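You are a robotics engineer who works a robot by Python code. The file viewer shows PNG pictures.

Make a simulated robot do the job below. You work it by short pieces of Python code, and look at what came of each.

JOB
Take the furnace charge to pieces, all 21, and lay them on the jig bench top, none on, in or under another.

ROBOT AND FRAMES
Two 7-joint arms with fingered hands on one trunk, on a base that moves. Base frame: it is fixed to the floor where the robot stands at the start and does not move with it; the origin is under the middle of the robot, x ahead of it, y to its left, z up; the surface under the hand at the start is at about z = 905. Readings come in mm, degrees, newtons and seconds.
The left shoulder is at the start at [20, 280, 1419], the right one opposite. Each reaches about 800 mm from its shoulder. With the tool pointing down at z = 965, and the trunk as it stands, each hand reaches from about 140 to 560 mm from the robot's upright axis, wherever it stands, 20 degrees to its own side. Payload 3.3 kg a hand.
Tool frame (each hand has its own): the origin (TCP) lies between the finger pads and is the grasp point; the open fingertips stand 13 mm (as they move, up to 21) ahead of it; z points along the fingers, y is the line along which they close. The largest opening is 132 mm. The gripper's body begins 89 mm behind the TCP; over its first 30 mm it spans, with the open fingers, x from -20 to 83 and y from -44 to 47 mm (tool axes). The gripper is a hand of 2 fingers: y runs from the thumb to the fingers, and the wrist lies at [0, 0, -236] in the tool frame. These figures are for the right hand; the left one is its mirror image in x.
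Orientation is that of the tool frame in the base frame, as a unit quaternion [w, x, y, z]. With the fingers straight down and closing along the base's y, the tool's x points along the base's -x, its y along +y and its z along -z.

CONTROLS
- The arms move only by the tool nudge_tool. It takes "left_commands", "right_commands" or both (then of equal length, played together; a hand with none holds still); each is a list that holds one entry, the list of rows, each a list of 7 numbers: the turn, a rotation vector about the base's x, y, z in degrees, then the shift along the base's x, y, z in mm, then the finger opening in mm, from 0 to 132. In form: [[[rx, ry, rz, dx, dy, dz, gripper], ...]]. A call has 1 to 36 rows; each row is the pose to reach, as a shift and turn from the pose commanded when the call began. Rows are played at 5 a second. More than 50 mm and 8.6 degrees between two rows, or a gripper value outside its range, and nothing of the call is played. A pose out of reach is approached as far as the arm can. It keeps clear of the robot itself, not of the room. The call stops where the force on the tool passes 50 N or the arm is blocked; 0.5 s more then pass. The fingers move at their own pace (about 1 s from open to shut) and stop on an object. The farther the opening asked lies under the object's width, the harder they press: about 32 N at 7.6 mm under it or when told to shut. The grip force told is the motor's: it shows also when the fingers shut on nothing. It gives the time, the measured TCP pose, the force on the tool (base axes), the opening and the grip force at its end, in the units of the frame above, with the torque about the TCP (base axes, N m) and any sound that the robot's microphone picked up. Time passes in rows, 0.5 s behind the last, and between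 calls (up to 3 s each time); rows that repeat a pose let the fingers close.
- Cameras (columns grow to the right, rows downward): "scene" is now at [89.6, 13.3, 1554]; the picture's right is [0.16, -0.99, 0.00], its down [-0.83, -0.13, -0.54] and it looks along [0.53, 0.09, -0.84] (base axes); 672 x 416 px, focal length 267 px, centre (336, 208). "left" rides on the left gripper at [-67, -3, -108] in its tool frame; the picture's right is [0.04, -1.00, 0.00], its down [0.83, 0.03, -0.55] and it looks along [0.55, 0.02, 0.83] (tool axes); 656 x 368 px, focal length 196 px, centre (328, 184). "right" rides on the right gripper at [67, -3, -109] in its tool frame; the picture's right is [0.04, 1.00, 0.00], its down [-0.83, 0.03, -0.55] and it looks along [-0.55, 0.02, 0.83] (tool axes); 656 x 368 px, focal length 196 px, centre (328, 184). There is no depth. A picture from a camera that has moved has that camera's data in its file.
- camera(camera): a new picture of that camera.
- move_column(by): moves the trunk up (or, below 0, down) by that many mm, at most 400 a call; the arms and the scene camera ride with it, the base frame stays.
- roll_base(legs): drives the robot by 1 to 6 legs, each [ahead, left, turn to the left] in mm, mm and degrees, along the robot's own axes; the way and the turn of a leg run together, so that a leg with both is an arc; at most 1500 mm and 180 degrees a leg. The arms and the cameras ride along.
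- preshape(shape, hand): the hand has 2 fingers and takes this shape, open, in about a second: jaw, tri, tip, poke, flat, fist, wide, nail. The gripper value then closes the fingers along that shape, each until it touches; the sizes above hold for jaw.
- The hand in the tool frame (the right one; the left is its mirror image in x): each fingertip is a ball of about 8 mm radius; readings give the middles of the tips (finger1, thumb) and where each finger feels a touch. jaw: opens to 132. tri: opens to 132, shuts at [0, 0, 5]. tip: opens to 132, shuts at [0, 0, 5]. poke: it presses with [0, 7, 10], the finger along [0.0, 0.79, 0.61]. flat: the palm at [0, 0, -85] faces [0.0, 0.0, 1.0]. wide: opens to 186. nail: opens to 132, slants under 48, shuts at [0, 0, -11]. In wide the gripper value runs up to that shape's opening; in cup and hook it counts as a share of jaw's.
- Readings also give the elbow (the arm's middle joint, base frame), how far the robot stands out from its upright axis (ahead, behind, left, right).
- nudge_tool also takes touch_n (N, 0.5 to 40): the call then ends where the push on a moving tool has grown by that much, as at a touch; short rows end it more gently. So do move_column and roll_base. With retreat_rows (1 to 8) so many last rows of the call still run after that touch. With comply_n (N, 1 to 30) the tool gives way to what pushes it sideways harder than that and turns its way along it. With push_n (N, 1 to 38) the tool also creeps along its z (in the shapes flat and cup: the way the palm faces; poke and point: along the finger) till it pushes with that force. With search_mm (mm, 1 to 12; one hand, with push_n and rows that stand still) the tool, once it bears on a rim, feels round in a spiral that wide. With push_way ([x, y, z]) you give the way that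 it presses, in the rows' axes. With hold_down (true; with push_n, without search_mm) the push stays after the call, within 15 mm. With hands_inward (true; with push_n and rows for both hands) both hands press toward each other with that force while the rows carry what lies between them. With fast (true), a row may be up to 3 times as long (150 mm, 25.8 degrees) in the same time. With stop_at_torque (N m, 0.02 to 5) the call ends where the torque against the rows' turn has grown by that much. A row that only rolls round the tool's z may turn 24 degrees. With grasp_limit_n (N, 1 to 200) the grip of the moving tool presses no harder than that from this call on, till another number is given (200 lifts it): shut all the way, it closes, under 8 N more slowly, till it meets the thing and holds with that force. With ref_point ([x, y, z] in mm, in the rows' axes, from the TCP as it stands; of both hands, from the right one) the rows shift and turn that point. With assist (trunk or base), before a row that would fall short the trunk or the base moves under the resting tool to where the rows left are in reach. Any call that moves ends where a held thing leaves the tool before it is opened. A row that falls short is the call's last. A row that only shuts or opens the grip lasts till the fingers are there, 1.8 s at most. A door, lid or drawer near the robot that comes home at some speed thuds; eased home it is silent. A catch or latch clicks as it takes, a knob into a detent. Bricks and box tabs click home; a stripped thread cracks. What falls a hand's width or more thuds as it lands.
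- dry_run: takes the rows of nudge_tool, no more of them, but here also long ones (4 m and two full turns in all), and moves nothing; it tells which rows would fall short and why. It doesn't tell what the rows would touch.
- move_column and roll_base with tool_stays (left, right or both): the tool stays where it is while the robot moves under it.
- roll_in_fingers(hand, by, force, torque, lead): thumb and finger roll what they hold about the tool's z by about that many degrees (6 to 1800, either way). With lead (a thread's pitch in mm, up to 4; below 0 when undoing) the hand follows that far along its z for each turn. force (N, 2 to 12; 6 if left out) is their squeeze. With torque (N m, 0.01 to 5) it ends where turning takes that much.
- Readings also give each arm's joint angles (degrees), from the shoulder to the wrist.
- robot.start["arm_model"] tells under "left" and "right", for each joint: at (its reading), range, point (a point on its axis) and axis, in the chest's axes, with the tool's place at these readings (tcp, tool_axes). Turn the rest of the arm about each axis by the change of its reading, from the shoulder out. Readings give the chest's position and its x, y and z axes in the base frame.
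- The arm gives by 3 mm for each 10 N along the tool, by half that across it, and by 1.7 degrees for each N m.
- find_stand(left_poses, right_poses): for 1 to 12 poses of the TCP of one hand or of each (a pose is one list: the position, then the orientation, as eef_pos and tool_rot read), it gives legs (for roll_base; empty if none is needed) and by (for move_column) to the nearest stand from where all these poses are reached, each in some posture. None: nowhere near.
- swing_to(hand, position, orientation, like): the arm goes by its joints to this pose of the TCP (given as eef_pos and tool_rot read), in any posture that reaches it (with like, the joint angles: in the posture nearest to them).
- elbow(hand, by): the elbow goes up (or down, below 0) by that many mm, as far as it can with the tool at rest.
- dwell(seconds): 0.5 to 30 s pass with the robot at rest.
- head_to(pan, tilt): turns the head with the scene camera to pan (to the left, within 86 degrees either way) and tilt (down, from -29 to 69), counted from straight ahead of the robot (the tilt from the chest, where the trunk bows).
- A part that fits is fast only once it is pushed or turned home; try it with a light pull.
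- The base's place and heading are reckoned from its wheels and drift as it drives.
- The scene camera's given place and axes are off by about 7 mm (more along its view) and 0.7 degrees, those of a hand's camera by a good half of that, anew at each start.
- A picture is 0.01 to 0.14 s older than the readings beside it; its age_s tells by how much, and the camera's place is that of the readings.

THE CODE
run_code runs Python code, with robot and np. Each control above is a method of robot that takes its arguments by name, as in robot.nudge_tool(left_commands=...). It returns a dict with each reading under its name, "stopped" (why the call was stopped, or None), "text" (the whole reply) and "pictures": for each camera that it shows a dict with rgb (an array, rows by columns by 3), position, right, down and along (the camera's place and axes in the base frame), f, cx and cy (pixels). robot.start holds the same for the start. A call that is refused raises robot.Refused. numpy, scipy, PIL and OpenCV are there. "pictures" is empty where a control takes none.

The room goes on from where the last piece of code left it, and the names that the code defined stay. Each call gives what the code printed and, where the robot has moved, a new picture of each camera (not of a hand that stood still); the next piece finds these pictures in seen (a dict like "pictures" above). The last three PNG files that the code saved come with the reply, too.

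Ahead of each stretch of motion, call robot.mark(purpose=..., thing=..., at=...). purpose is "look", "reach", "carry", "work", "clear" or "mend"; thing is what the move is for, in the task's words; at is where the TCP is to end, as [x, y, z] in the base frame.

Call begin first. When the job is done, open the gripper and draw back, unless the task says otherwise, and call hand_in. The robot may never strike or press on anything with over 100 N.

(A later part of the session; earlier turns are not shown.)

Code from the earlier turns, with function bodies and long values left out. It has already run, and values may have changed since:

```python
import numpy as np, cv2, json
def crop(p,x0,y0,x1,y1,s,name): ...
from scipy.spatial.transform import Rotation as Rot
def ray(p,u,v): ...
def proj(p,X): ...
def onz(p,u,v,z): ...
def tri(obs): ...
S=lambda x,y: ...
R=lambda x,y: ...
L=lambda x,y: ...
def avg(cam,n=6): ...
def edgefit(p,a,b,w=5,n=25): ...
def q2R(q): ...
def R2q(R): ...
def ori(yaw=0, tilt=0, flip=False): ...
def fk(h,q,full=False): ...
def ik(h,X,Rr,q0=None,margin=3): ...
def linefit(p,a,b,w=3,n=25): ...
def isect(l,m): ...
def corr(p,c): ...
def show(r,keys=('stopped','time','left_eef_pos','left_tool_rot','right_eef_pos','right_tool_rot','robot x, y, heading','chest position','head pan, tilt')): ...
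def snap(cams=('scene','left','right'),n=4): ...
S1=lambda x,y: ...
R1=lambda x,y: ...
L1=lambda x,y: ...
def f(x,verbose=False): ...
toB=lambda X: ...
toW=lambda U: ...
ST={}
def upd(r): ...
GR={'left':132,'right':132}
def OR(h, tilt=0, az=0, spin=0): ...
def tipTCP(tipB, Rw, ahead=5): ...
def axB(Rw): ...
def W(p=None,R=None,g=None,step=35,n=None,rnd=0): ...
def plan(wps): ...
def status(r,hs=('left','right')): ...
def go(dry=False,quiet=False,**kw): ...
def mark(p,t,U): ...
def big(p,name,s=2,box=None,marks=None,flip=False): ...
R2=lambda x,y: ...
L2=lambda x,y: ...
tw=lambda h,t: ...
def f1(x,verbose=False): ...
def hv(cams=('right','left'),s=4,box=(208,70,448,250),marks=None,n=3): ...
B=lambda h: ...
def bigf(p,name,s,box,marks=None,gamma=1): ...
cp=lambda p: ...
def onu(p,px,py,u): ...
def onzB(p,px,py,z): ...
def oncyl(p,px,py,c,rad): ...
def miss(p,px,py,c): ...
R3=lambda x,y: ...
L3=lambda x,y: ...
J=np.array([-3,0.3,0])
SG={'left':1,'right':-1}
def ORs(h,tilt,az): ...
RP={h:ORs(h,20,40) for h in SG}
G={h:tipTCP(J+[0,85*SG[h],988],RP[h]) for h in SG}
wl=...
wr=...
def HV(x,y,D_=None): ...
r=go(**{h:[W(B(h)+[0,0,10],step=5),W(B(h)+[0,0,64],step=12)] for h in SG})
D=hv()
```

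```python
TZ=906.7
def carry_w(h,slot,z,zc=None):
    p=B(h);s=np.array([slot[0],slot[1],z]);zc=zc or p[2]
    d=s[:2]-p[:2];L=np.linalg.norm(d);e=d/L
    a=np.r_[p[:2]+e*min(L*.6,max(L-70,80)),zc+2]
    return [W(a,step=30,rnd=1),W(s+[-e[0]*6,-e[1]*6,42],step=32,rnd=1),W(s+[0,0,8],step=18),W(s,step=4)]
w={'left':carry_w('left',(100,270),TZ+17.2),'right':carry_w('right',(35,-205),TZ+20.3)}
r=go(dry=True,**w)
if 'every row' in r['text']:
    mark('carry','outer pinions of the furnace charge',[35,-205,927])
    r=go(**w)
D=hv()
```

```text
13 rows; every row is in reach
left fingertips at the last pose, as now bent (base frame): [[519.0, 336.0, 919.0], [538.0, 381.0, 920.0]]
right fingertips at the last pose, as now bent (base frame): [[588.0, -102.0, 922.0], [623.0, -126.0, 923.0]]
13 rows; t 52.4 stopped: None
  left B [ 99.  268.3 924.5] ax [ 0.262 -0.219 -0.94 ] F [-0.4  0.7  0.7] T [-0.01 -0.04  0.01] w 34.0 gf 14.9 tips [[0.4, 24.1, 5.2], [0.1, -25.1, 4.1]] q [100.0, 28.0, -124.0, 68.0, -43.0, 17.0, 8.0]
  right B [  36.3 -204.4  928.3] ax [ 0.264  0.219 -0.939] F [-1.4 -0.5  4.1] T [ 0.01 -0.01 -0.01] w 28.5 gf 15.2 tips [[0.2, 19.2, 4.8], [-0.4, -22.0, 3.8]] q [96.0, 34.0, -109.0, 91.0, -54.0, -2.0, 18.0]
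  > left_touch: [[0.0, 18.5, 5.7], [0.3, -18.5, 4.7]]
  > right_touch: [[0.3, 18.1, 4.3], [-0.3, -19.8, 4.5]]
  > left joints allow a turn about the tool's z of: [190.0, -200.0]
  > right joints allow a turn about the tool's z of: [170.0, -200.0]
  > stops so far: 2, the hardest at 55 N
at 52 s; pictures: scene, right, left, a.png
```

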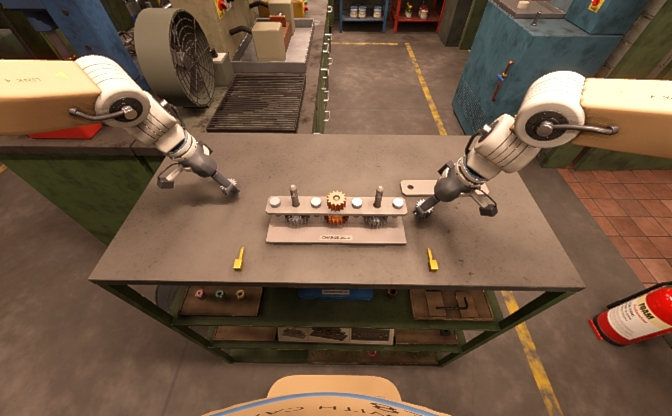

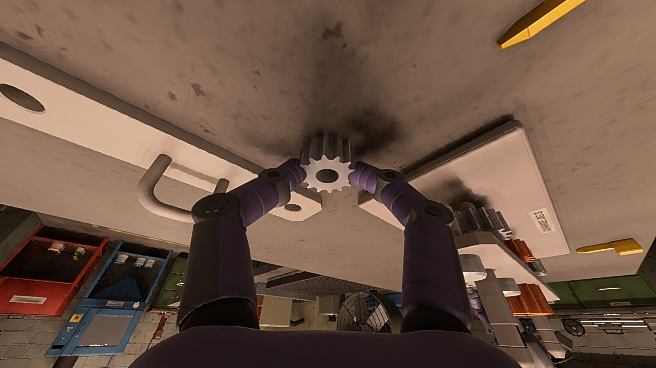

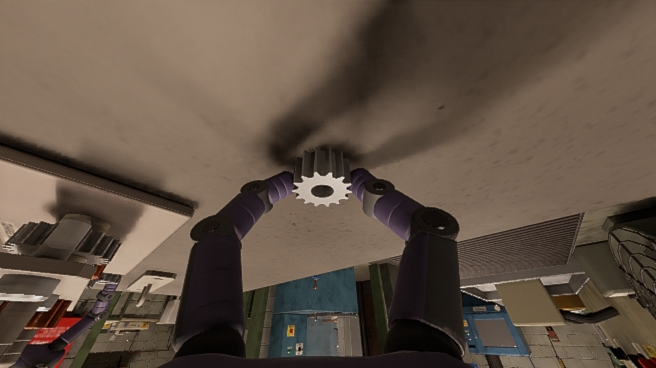

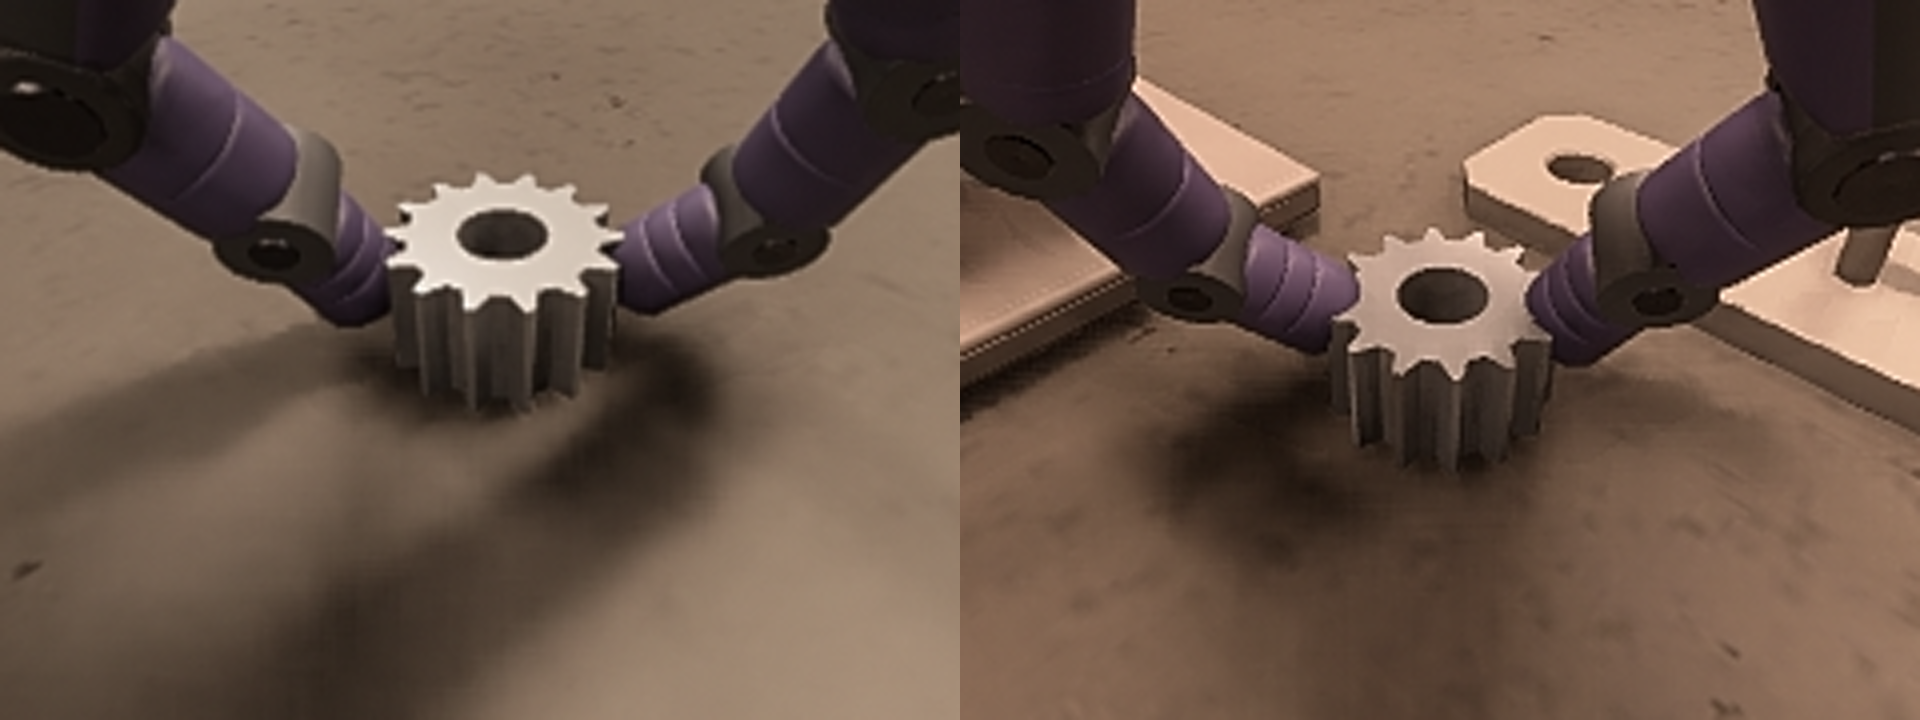

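```python
def clear_w(h,g,up=42): return [W(g=g,n=2),W(B(h)-axB(ST[h]['R'])*up*.5+[0,0,up*.5],step=22)]
mark('clear','outer pinions of the furnace charge',B('right')+[-5,-5,42])
r=go(left=clear_w('left',54),right=clear_w('right',54),quiet=True);assert not r['stopped']
GM=tipTCP(J+[0.5,-0.5,986.5],RP['left'])
RN={h:ORs(h,30,90) for h in SG}
wl=[W([50,170,1055],rnd=1),W([-12,40,1062],rnd=1),W(GM-axB(RP['left'])*38,rnd=1,step=28),W(GM,step=13)]
wr=[W([20,-205,1000],ORs('right',23,58),rnd=1),W([5,-185,1030],ORs('right',27,78),rnd=1),W([-3,-162,1040],RN['right']),W()]
r=go(dry=True,left=wl,right=wr)
if 'every row' in r['text']:
    mark('reach','middle pinion of the furnace charge',GM)
    r=go(left=wl,right=wr)
D=hv()
```

```text
15 rows; every row is in reach
left fingertips at the last pose, as now bent (base frame): [[491.0, 38.0, 987.0], [519.0, 103.0, 988.0]]
right fingertips at the last pose, as now bent (base frame): [[519.0, -91.0, 1037.0], [587.0, -71.0, 1037.0]]
15 rows; t 58.9 stopped: None
  left B [ -3.4  -1.1 992.3] ax [ 0.263 -0.217 -0.94 ] F [-0.2 -0.6  0.6] T [-0.02 -0.    0.02] w 54.4 gf 0.1 tips [[-0.4, 35.2, 5.4], [0.2, -35.7, 4.1]] q [108.0, -1.0, -110.0, 85.0, -57.0, 4.0, 48.0]
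  right B [  -4.4 -161.2 1040.9] ax [-0.001  0.497 -0.868] F [-1.1  0.1  0.4] T [ 0.01 -0.01  0.01] w 54.5 gf 0.0 tips [[0.4, 35.6, 4.6], [-0.2, -35.9, 4.8]] q [108.0, 36.0, -107.0, 88.0, -57.0, 31.0, -29.0]
  > left joints allow a turn about the tool's z of: [160.0, -140.0]
  > right joints allow a turn about the tool's z of: [210.0, -160.0]
  > stops so far: 2, the hardest at 55 N
at 59 s; pictures: scene, right, left, a.png
```

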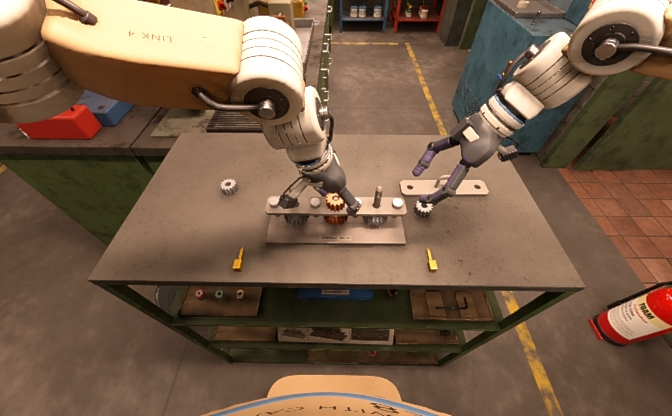

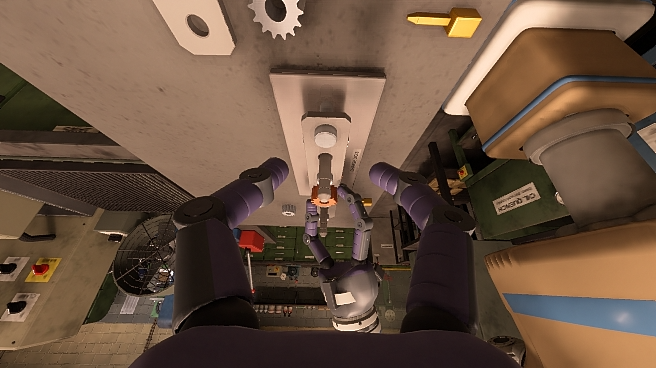

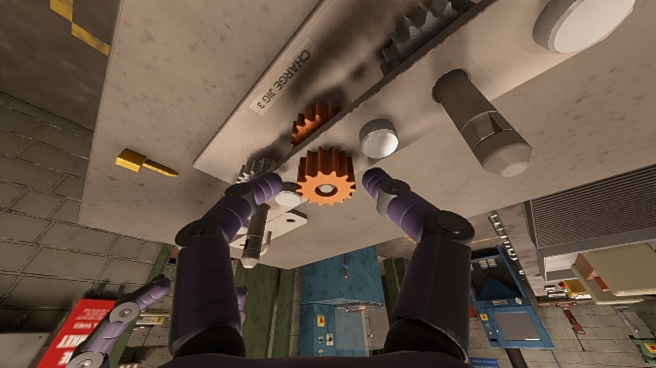

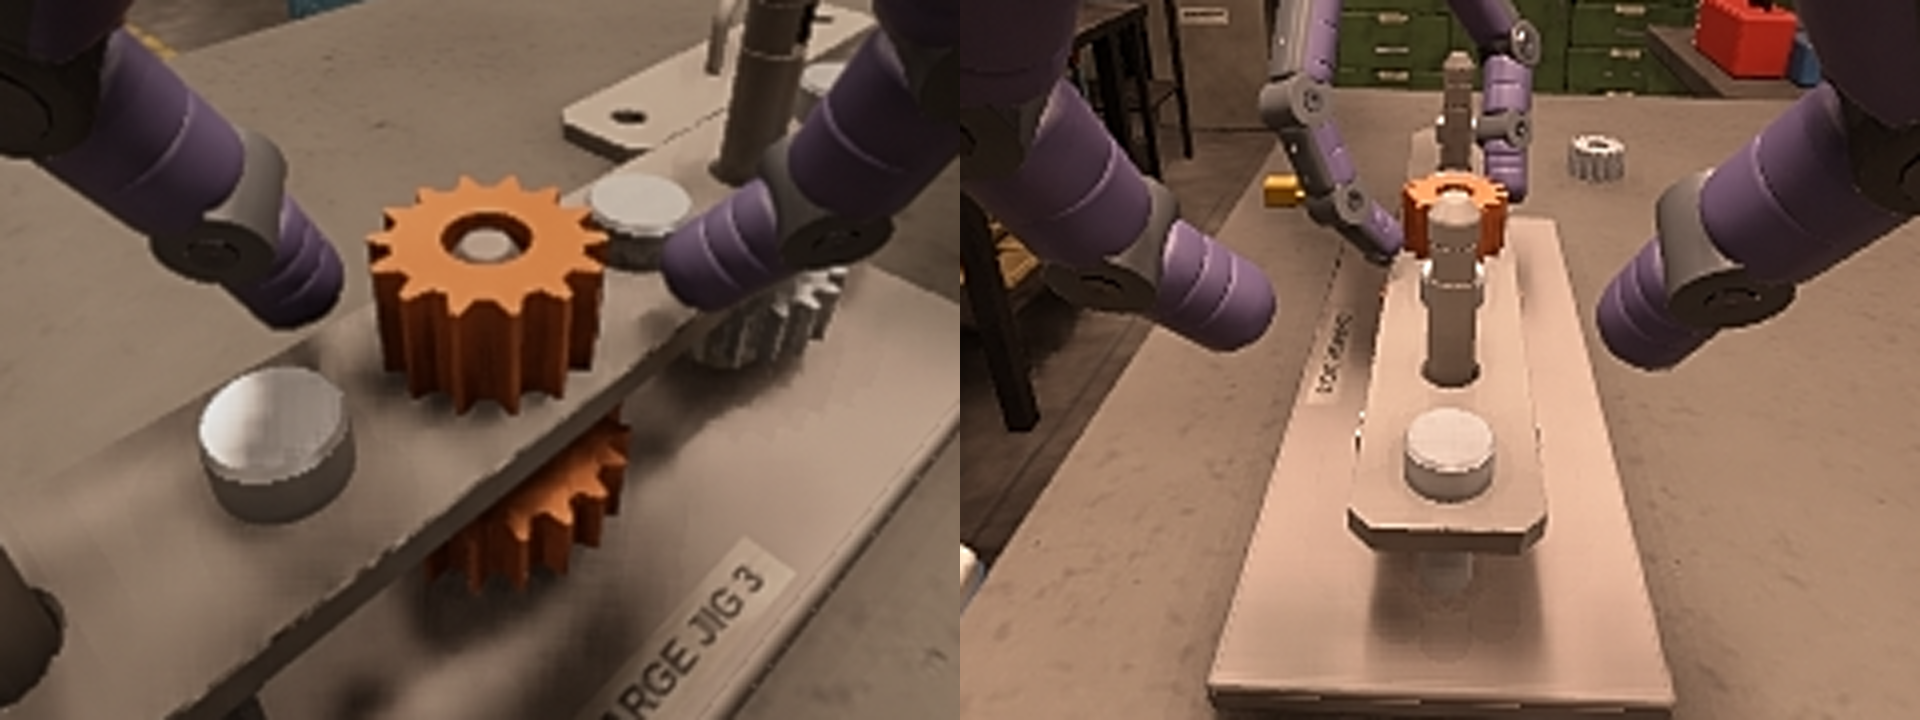

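```python
mark('reach','middle pinion of the furnace charge',B('left')+[1.8,1.9,-1])
r=go(left=[W(B('left')+[1.8,1.9,-1],g=44),W(g=0),W(n=2)]);assert not r['stopped']
z0=B('left')[2];assert 30<ST['left']['w']<40
p=B('left')
mark('carry','middle pinion of the furnace charge',[100,200,923])
r=go(left=[W(p+[0,0,10],step=5),W(p+[0,0,34],step=12),W(p+[12,14,60],step=30,rnd=1),W([75,150,1052],step=32,rnd=1),W([98,196,965],step=32,rnd=1),W([100,200,TZ+z0-975.5+8],step=18),W([100,200,TZ+z0-975.5+0.3],step=4)])
D=hv(('left',))
```

```text
4 rows; t 61.0 stopped: None
  left B [ -2.4   1.1 991.2] ax [ 0.264 -0.22  -0.939] F [ 0.1 -0.9  0.2] T [-0.04  0.    0.01] w 34.6 gf 15.2 tips [[-0.1, 23.8, 4.7], [0.3, -25.1, 4.7]] q [107.0, -1.0, -110.0, 85.0, -57.0, 3.0, 48.0]
  > left_mean force: [-0.1, 0.03, -0.04]
  > left_touch: [[0.5, 18.4, 5.3], [1.1, -20.0, 4.4]]
  > right_mean force: [-0.08, -0.03, 0.18]
  > left joints allow a turn about the tool's z of: [170.0, -140.0]
  > stops so far: 2, the hardest at 55 N
19 rows; t 65.0 stopped: None
  left B [ 99.  203.6 923. ] ax [ 0.262 -0.219 -0.94 ] F [-0.7  1.1  0.8] T [ 0.04 -0.02  0.01] w 34.6 gf 14.9 tips [[-0.1, 23.8, 4.7], [0.3, -25.1, 4.7]] q [98.0, 20.0, -122.0, 68.0, -45.0, 13.0, 14.0]
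  > left_touch: [[0.8, 19.2, 4.0], [0.5, -20.4, 3.6]]
  > left joints allow a turn about the tool's z of: [200.0, -200.0]
  > stops so far: 2, the hardest at 55 N
at 65 s; pictures: scene, left, a.png
```

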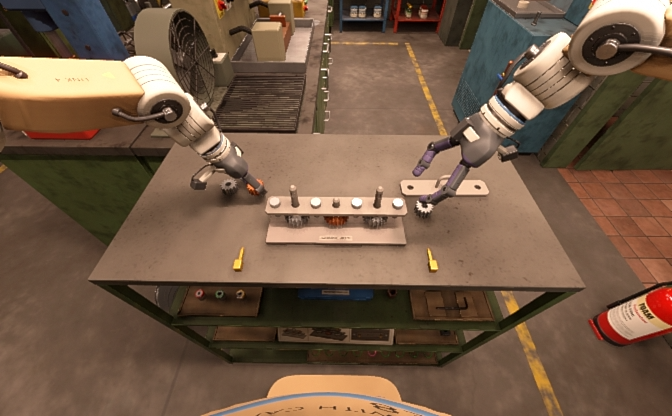

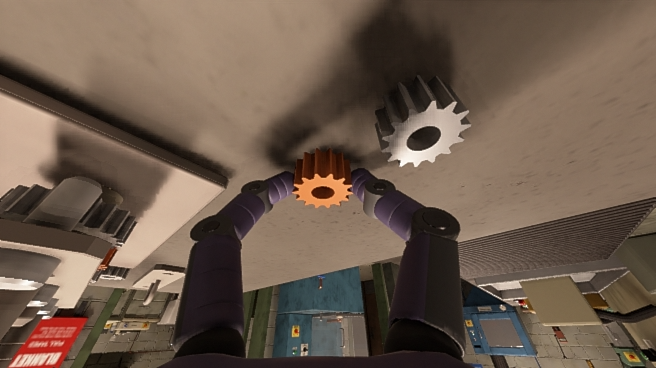

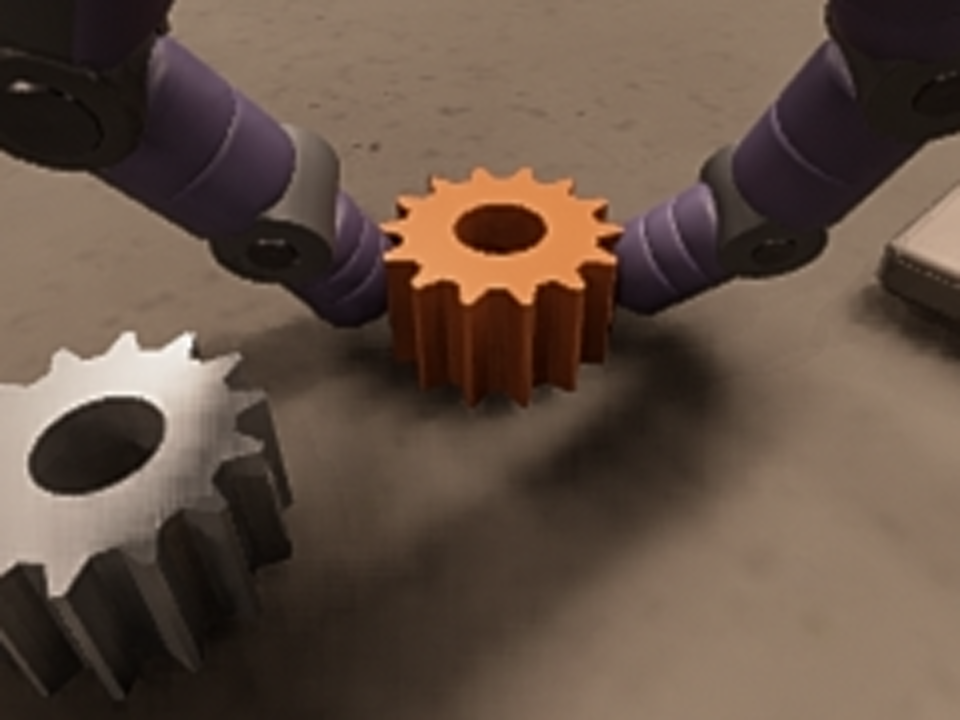

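```python
mark('clear','middle pinion of the furnace charge',B('left')+[-5,5,42])
r=go(left=clear_w('left',54),quiet=True);assert not r['stopped']
mark('reach','outer pins of the furnace charge',[-3,162,1040])
r=go(left=[W([60,195,1010],ORs('left',24,62),rnd=1),W([-3,162,1040],RN['left'])])
for h in SG:
    r=upd(robot.preshape(shape='nail',hand=h));status(r,[h]);GR[h]=132
D=hv(s=3,box=(168,40,488,280))
```

```text
7 rows; t 69.3 stopped: None
  left B [  -1.8  163.5 1041.1] ax [ 0.002 -0.504 -0.864] F [ 0.7 -0.4  0.9] T [-0.03 -0.   -0.02] w 54.7 gf 0.0 tips [[0.4, 34.5, 5.0], [-0.4, -36.3, 4.4]] q [115.0, 33.0, -122.0, 89.0, -42.0, 35.0, -22.0]
  > left joints allow a turn about the tool's z of: [160.0, -210.0]
  > stops so far: 2, the hardest at 55 N
t 70.2 stopped: None
  left B [  -1.7  163.5 1040.9] ax [ 0.    -0.505 -0.863] F [ 0.1 -0.  -0.5] T [-0.02 -0.02 -0.02] w 130.4 gf 0.2 tips [[-0.9, 72.7, 5.7], [-0.1, -74.1, 5.2]] q [115.0, 33.0, -122.0, 89.0, -42.0, 35.0, -22.0]
  > stops so far: 2, the hardest at 55 N
t 71.1 stopped: None
  right B [  -4.  -161.4 1041.9] ax [-0.001  0.497 -0.868] F [ 0.3  0.1 -0.4] T [ 0.02 -0.02  0.  ] w 124.3 gf 0.0 tips [[0.1, 72.6, 5.0], [0.1, -74.4, 5.7]] q [108.0, 36.0, -107.0, 88.0, -57.0, 31.0, -29.0]
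  > stops so far: 2, the hardest at 55 N
at 71 s; pictures: scene, right, left, a.png
```

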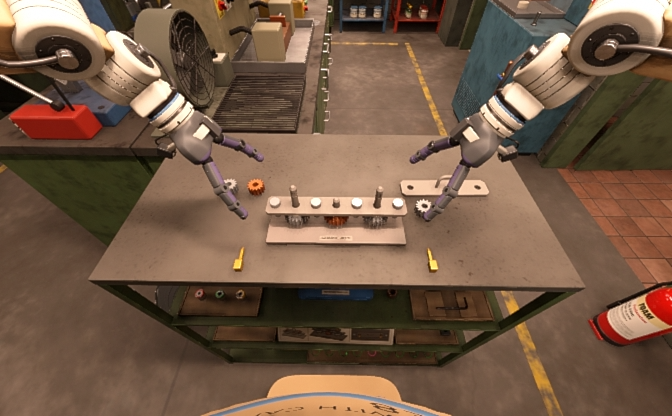

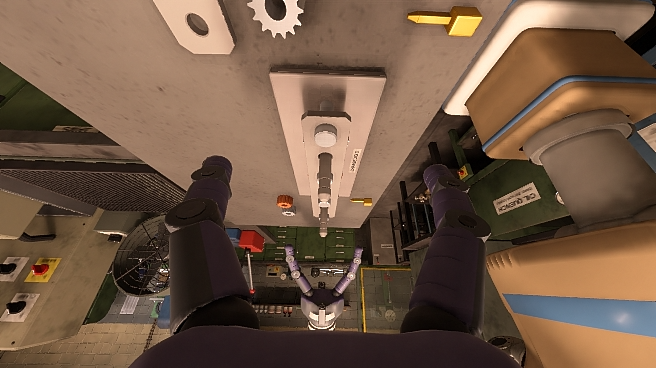

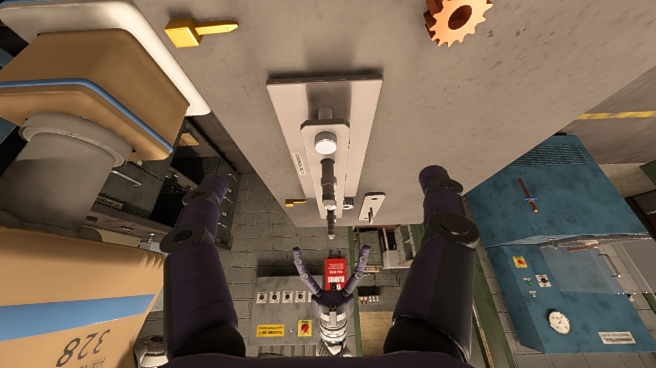

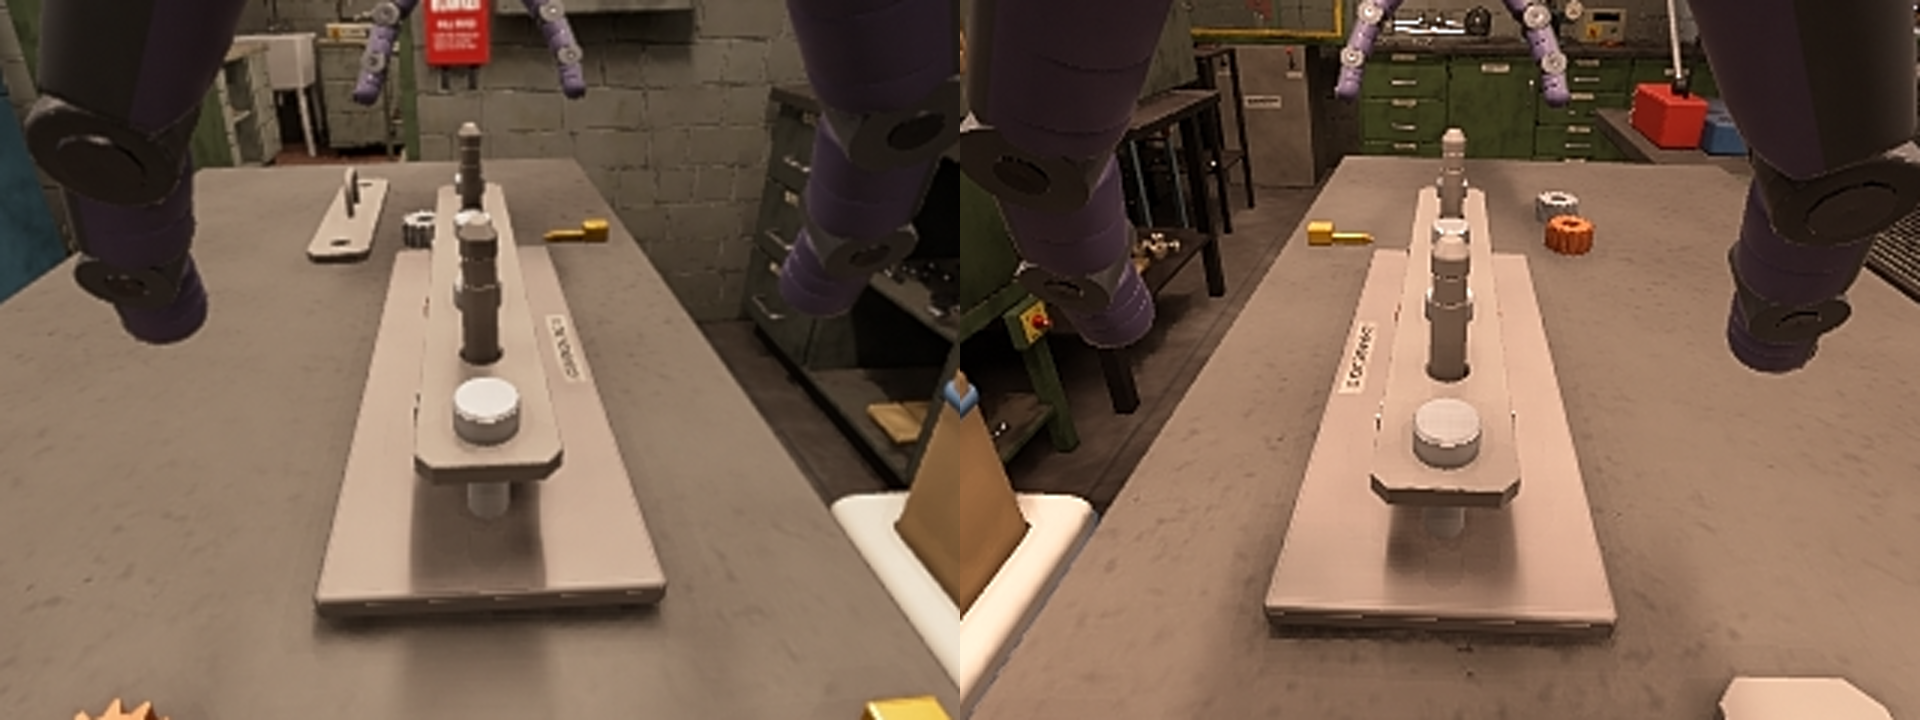

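```python
def HV3(x,y): return (D['left'],488-x/3,280-y/3) if x<960 else (D['right'],488-(x-960)/3,280-y/3)
print(onzB(*HV3(487,400),985),onzB(*HV3(1447,420),985))
print('posts',onzB(*HV3(481,355),975.5),onzB(*HV3(1448,372),975.5))
print('plate',onzB(*HV3(416,455),975.5),onzB(*HV3(562,452),975.5),onzB(*HV3(1372,475),975.5),onzB(*HV3(1520,478),975.5))
print('base',onzB(*HV3(316,601),919.5),onzB(*HV3(665,586),919.5),onzB(*HV3(1267,606),919.5),onzB(*HV3(1615,620),919.5))
for tl,uu,vv in ((-55,-40,370),(-55,20,370),(-55,-40,330)):
    go(dry=True,**{h:[W([-3,130*SG[h],985],n=2),W([-3,130*SG[h],1040]),W([uu,vv*SG[h],975],ORs(h,tl,90)),W([uu,vv*SG[h],918])] for h in SG})
```

```text
[7.000e-01 1.266e+02 9.850e+02] [-8.000e-01 -1.287e+02  9.850e+02]
posts [  1.1  85.2 975.5] [-7.000e-01 -9.000e+01  9.755e+02]
plate [ 23.3 139.8 975.5] [-21.2 141.5 975.5] [ -22.9 -143.4  975.5] [  21.4 -142.8  975.5]
base [ 60.7 145.7 919.5] [-57.5 147.1 919.5] [ -59.6 -148.6  919.5] [  56.9 -149.4  919.5]
17 rows; left hand would fall short: row 15, 16, 17 (row 15: joint 3, 5 at its end (1 is at the shoulder); short by 22.0 mm and 8.0 degrees; the last pose is in reach with the trunk moved by 100.0 mm; with assist the robot looks for a place from which the rows are in reach)
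right hand would fall short: row 15, 16, 17 (row 15: joint 3, 5 at its end (1 is at the shoulder); short by 21.0 mm and 8.0 degrees; the last pose is in reach with the trunk moved by 100.0 mm; with assist the robot looks for a place from which the rows are in reach)
left fingertips at the last pose, as now bent (base frame): [[290.0, 395.0, 915.0], [432.0, 438.0, 915.0]]
right fingertips at the last pose, as now bent (base frame): [[510.0, -319.0, 914.0], [652.0, -276.0, 914.0]]
17 rows; left hand would fall short: row 14, 15, 16, 17 (row 14: joint 3, 5 at its end (1 is at the shoulder); short by 20.0 mm and 8.0 degrees; the last pose is in reach with the trunk moved by 50.0 mm; with assist the robot looks for a place from which the rows are in reach)
right hand would fall short: row 14, 15, 16, 17 (row 14: joint 3, 5 at its end (1 is at the shoulder); short by 20.0 mm and 7.0 degrees; another posture of the arm reaches the last pose; with assist the robot looks for a place from which the rows are in reach)
left fingertips at the last pose, as now bent (base frame): [[348.0, 412.0, 915.0], [490.0, 455.0, 915.0]]
right fingertips at the last pose, as now bent (base frame): [[567.0, -302.0, 914.0], [709.0, -258.0, 914.0]]
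17 rows; left hand would fall short: row 15, 16, 17 (row 15: joint 3, 5 at its end (1 is at the shoulder); short by 20.0 mm and 9.0 degrees; the last pose is in reach with the trunk moved by 100.0 mm; with assist the robot looks for a place from which the rows are in reach)
right hand would fall short: row 15, 16, 17 (row 15: joint 3, 5 at its end (1 is at the shoulder); short by 18.0 mm and 8.0 degrees; the last pose is in reach with the trunk moved by 100.0 mm; with assist the robot looks for a place from which the rows are in reach)
left fingertips at the last pose, as now bent (base frame): [[302.0, 356.0, 915.0], [444.0, 399.0, 915.0]]
right fingertips at the last pose, as now bent (base frame): [[498.0, -281.0, 914.0], [640.0, -238.0, 914.0]]
at 71 s; pictures: scene
```

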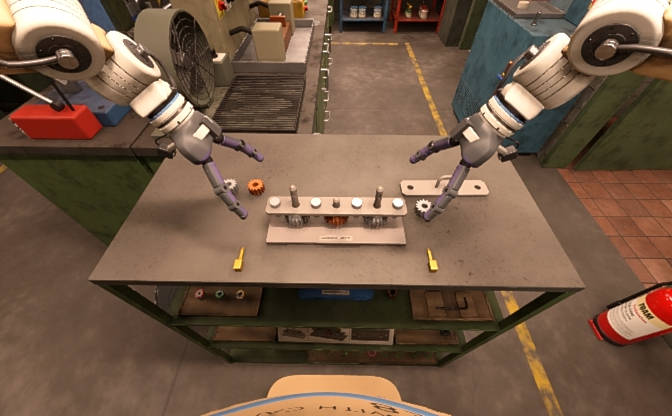

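```python
for tl,az,uu,vv in ((-55,135,10,350),(-55,135,-40,390),(-55,120,-40,390),(-55,150,20,350),(-55,150,-10,400)):
    print(tl,az,uu,vv,end=' ')
    c=plan({h:[W([-3,130*SG[h],985],n=2),W([-3,130*SG[h],1040]),W([uu,vv*SG[h],975],ORs(h,tl,az)),W([uu,vv*SG[h],918])] for h in SG})
    print(robot.dry_run(**c)['text'].split('\nleft fingertips')[0])
    X=toW([uu,-vv,918])-np.array(r['chest position']);A=np.array(r['chest axes'])
    print(ik('right',A@X,Rot.from_matrix(A)*ORs('right',tl,az),ST['right']['q']))
```

```text
-55 135 10 350 every row is in reach
(array([  97.0323223 ,    4.62149214, -144.        ,   99.70122264,
        -81.        ,  -34.81393455,  -28.54666835]), np.float64(6.971550170346692))
-55 135 -40 390 left hand would fall short: row 16, 17, 18 (row 16: joint 3, 5 at its end (1 is at the shoulder); short by 12.0 mm and 4.0 degrees; another posture of the arm reaches the last pose; with assist the robot looks for a place from which the rows are in reach)
right hand would fall short: row 16, 17, 18 (row 16: joint 3, 5 at its end (1 is at the shoulder); short by 11.0 mm and 4.0 degrees; another posture of the arm reaches the last pose; with assist the robot looks for a place from which the rows are in reach)
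(array([  99.48857775,   16.64338906, -144.        ,  113.36017099,
        -81.        ,  -41.40379666,  -27.64920694]), np.float64(25.304028896929655))
-55 120 -40 390 left hand would fall short: row 15, 16, 17 (row 15: joint 3, 5 at its end (1 is at the shoulder); short by 5.0 mm and 2.0 degrees; the last pose is in reach with the trunk moved by 50.0 mm; with assist the robot looks for a place from which the rows are in reach)
right hand would fall short: row 15, 16, 17 (row 15: joint 3, 5 at its end (1 is at the shoulder); short by 5.0 mm and 2.0 degrees; another posture of the arm reaches the last pose; with assist the robot looks for a place from which the rows are in reach)
(array([  99.89956672,    9.0128785 , -144.        ,  102.80729552,
        -81.        ,  -23.43795858,  -21.11638754]), np.float64(25.570594164172455))
-55 150 20 350 every row is in reach
(array([  95.8683922 ,   14.2775463 , -142.55079327,  107.84844526,
        -78.61597195,  -54.06390894,  -39.99929256]), np.float64(0.0013688861830142762))
-55 150 -10 400 every row is in reach
(array([  95.58153127,   25.32452027, -144.        ,  115.36586596,
        -79.51396989,  -63.05917706,  -41.1579132 ]), np.float64(0.00021826646756338008))
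at 71 s; pictures: scene
```

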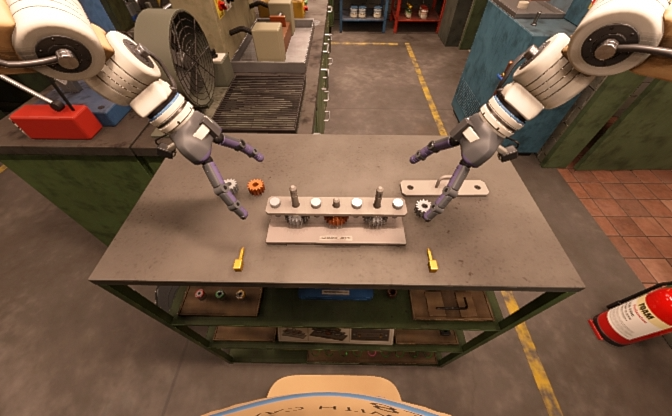

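```python
PIN={'left':np.array([0,127.3,980.5]),'right':np.array([-1.5,-128,980.5])}
mark('reach','outer pins of the furnace charge',PIN['right'])
r=go(**{h:[W(PIN[h]-axB(RN[h])*22,RN[h],32,n=5)] for h in SG})
D=hv()
```

```text
5 rows; t 72.7 stopped: None
  left B [ -1.4 136.  999.2] ax [-0.004 -0.497 -0.868] F [-0.4 -0.1 -0.4] T [ 0.01 -0.    0.01] w 53.7 gf 0.0 tips [[0.3, 28.9, -10.5], [0.3, -42.8, 2.0]] q [109.0, 29.0, -122.0, 88.0, -39.0, 30.0, -20.0]
  right B [-2.000e-01 -1.394e+02  9.998e+02] ax [ 0.006  0.501 -0.865] F [0.2 0.8 0.1] T [ 0.   -0.02  0.01] w 54.4 gf 0.0 tips [[-0.1, 30.5, -9.4], [-0.6, -41.4, 2.0]] q [103.0, 33.0, -110.0, 87.0, -50.0, 27.0, -27.0]
  > left joints allow a turn about the tool's z of: [160.0, -210.0]
  > right joints allow a turn about the tool's z of: [210.0, -160.0]
  > stops so far: 2, the hardest at 55 N
at 73 s; pictures: scene, right, left, a.png
```

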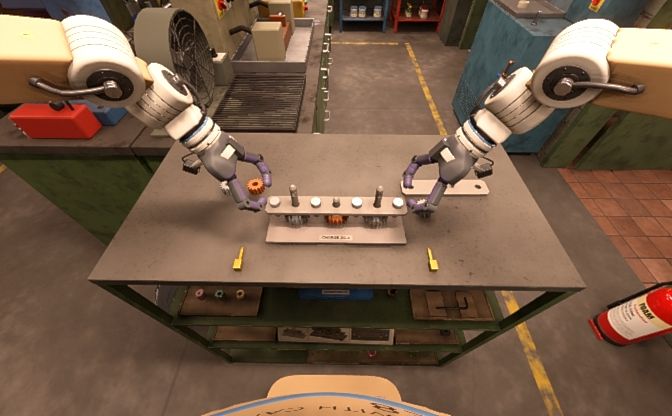

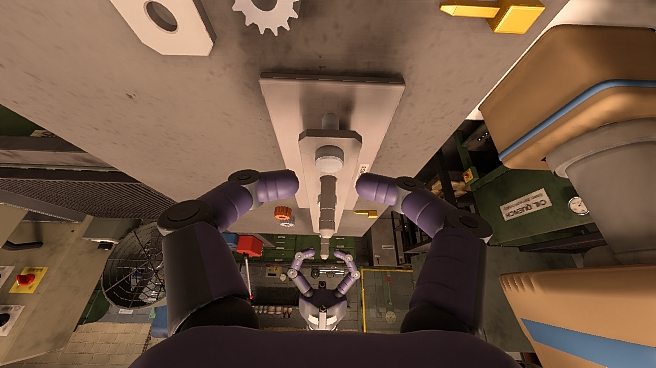

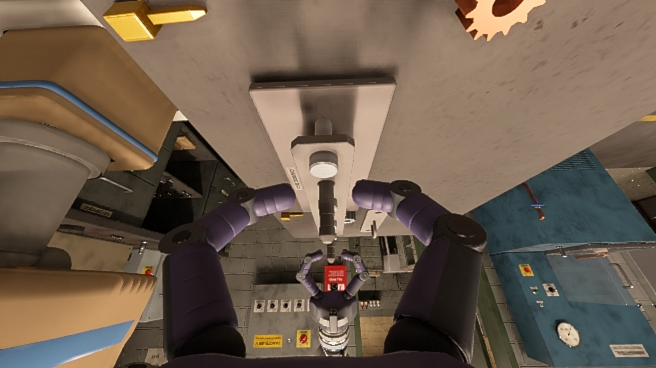

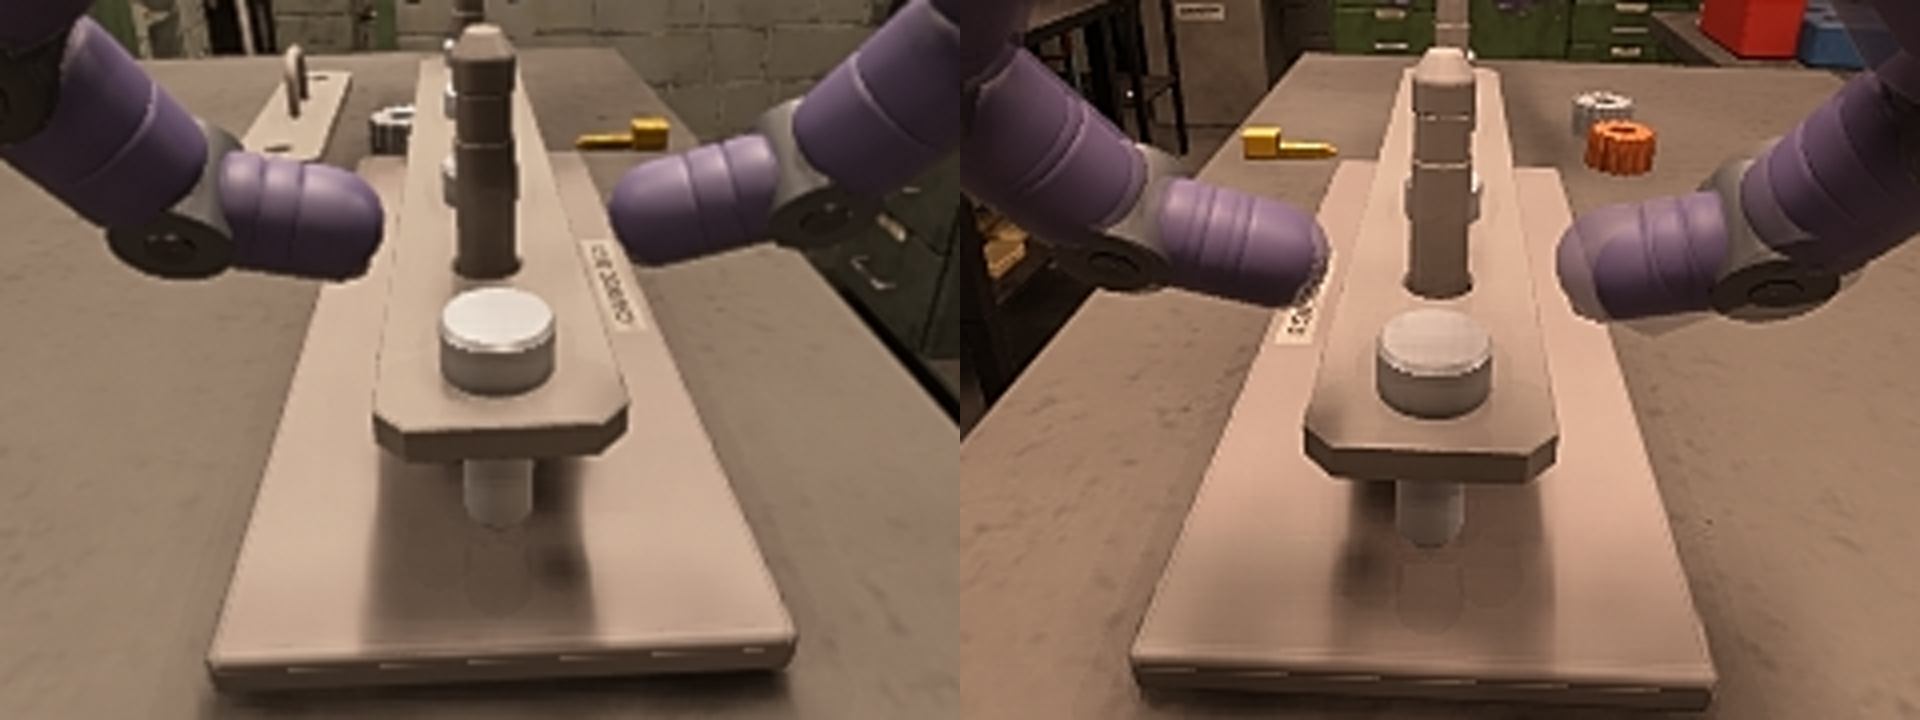

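```python
D=hv()
def intool(h,p,px,py,x=0):
    o,d=ray(cp(p),px,py);Ri=ST[h]['R'].inv();o=Ri.apply(o-ST[h]['p']);d=Ri.apply(d);return (o+d*(x-o[0])/d[0]).round(1)
for x,y in ((383,220),(610,205),(355,280),(645,265)):print('L',intool('left',*HV(x,y)))
for x,y in ((1326,248),(1590,255),(1290,305),(1620,318)):print('R',intool('right',*HV(x,y)))
print(onzB(*HV(498,317),985),onzB(*HV(1435,338),985))
big(D['right'],'b.png',10,(260,150,400,215));big(D['left'],'c.png',10,(255,160,395,225))
```

```text
L [  0.  -17.9 -14.1]
L [  0.   16.9 -15.6]
L [  0.  -24.4   2.7]
L [ 0.  25.2  1.7]
R [  0.   19.3 -12.8]
R [  0.  -21.1 -13. ]
R [ 0.  27.7  5.1]
R [  0.  -29.4   6.2]
[ -1.6 129.1 985. ] [  -2.8 -129.6  985. ]
at 73 s; pictures: a.png, b.png, c.png
```

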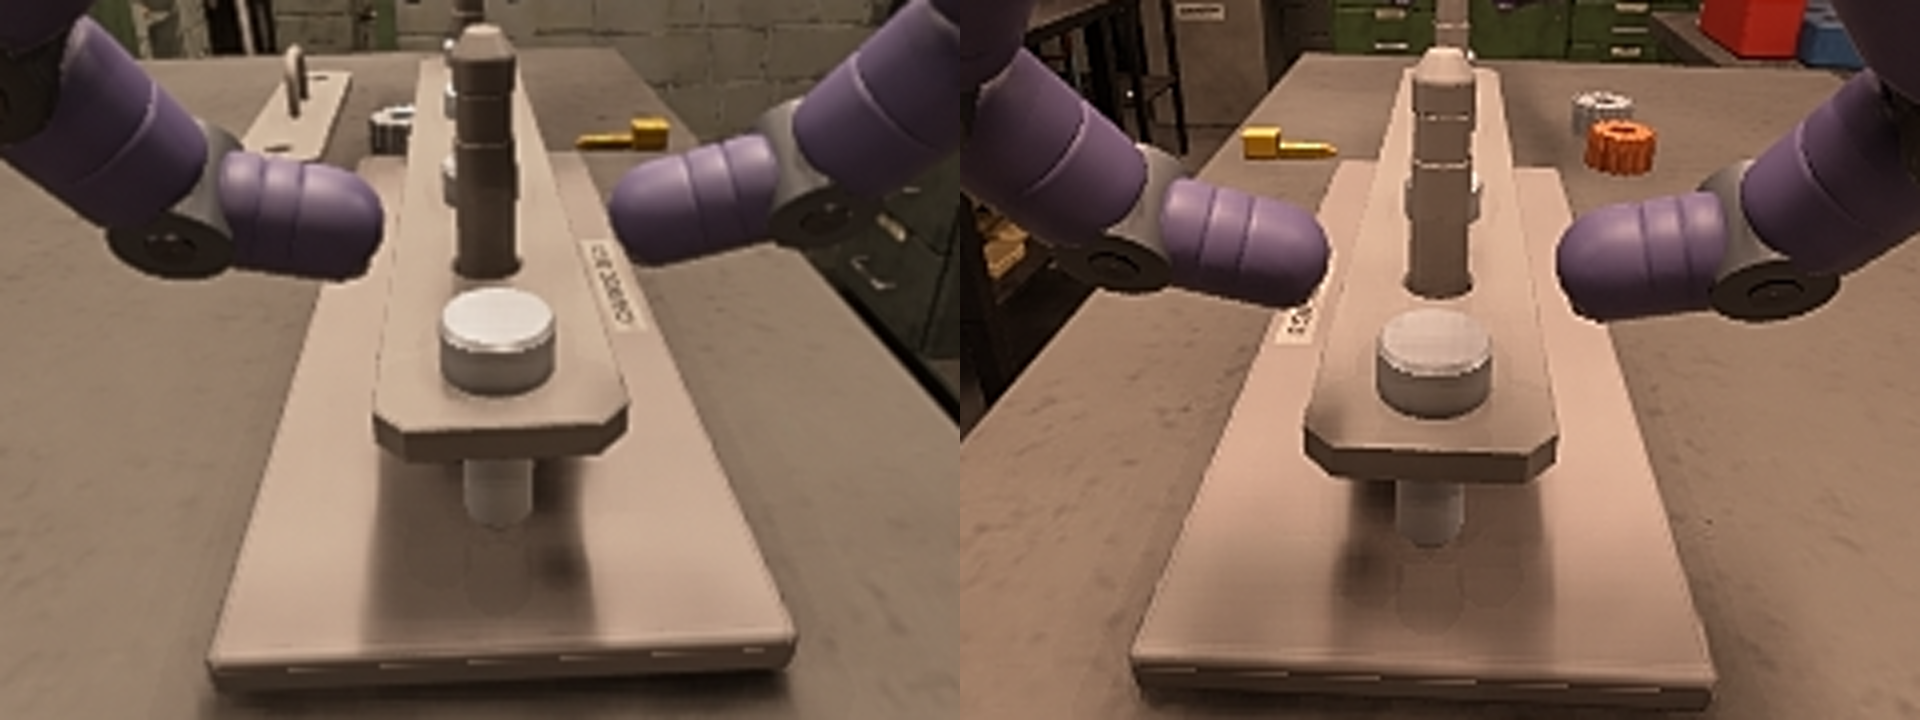

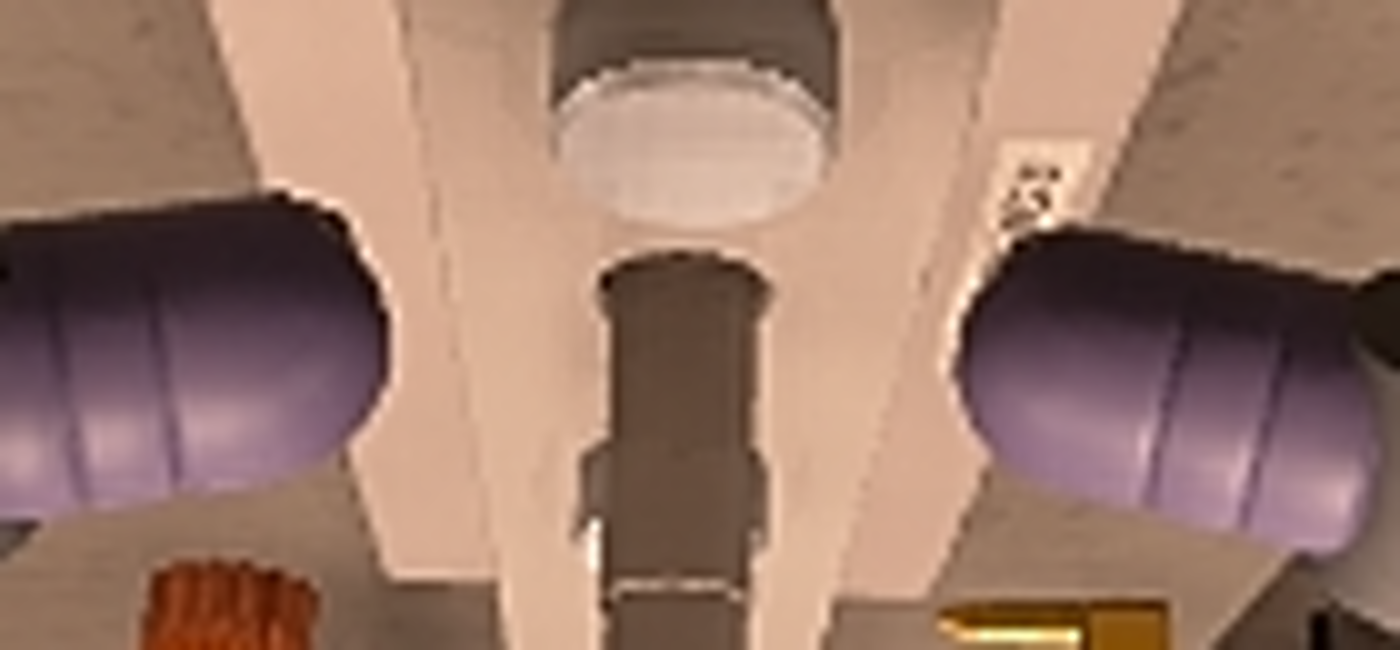

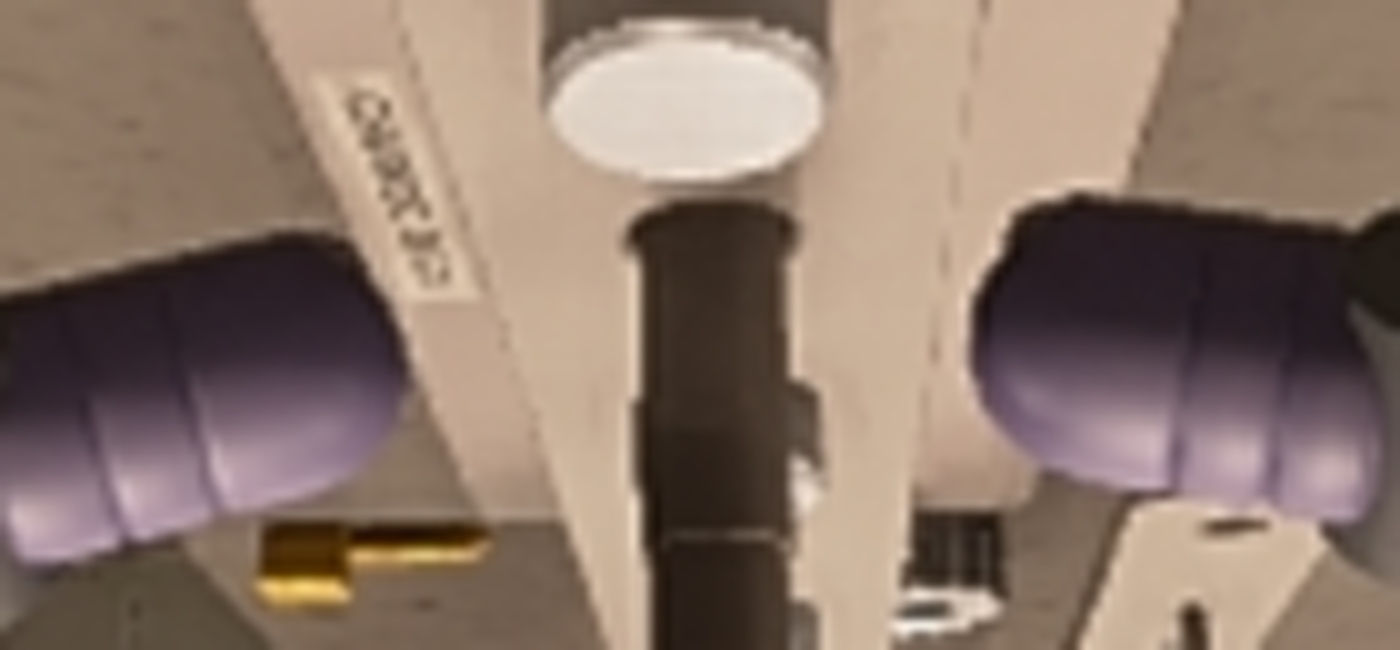

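```python
NA=-10.5
G={'left':tipTCP([-1.4,128.3,987],RN['left'],NA),'right':tipTCP([-1.6,-128.8,987],RN['right'],NA)}
mark('reach','outer pins of the furnace charge',G['right']+[0,0,-4])
r=go(**{h:[W(G[h],RN[h],32,step=9)] for h in SG});assert not r['stopped']
r=go(**{h:[W(n=4),W(g=0),W(n=3)] for h in SG},push_n=3,push_way=[0,0,-1],grasp_limit_n=7)
D=hv()
```

```text
4 rows; t 74.6 stopped: None
  left B [ -2.  124.7 979.7] ax [-0.001 -0.497 -0.868] F [-1.1 -0.1  0.6] T [-0.04  0.01  0.02] w 31.6 gf 0.1 tips [[-0.6, 24.6, -10.8], [0.5, -24.0, -11.9]] q [107.0, 26.0, -123.0, 87.0, -36.0, 28.0, -19.0]
  right B [  -2.3 -123.9  977.3] ax [-0.005  0.503 -0.864] F [-0.3  0.3  0. ] T [0.02 0.03 0.02] w 32.0 gf 0.0 tips [[-0.5, 24.7, -11.3], [-0.1, -25.7, -11.2]] q [100.0, 30.0, -110.0, 86.0, -48.0, 24.0, -27.0]
  > left joints allow a turn about the tool's z of: [160.0, -210.0]
  > right joints allow a turn about the tool's z of: [210.0, -160.0]
  > stops so far: 2, the hardest at 55 N
8 rows; t 77.9 stopped: None
  left B [-8.000e-01  1.243e+02  9.808e+02] ax [ 0.001 -0.496 -0.868] F [2.6 3.8 9.9] T [ 0.06 -0.04  0.07] w 8.8 gf 5.6 tips [[-0.2, 7.0, -13.7], [-0.8, -14.3, -13.2]] q [107.0, 27.0, -123.0, 87.0, -36.0, 29.0, -19.0]
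  right B [  -2.2 -124.3  978. ] ax [-0.002  0.502 -0.865] F [-1.  -6.4 11.8] T [ 0.02 -0.08 -0.04] w 14.4 gf 7.1 tips [[0.4, 14.1, -11.3], [-0.6, -17.3, -11.9]] q [100.0, 30.0, -110.0, 85.0, -49.0, 25.0, -27.0]
  > left_mean force: [-0.21, 1.73, 3.63]
  > left_touch: [[-4.2, 9.0, -6.2], [-3.2, -8.0, -6.2]]
  > right_mean force: [0.72, -1.85, 3.79]
  > right_touch: [[-0.4, 9.2, -3.7], [0.9, -12.2, -4.5]]
  > left joints allow a turn about the tool's z of: [160.0, -210.0]
  > right joints allow a turn about the tool's z of: [210.0, -160.0]
  > stops so far: 2, the hardest at 55 N
at 78 s; pictures: scene, right, left, a.png
```

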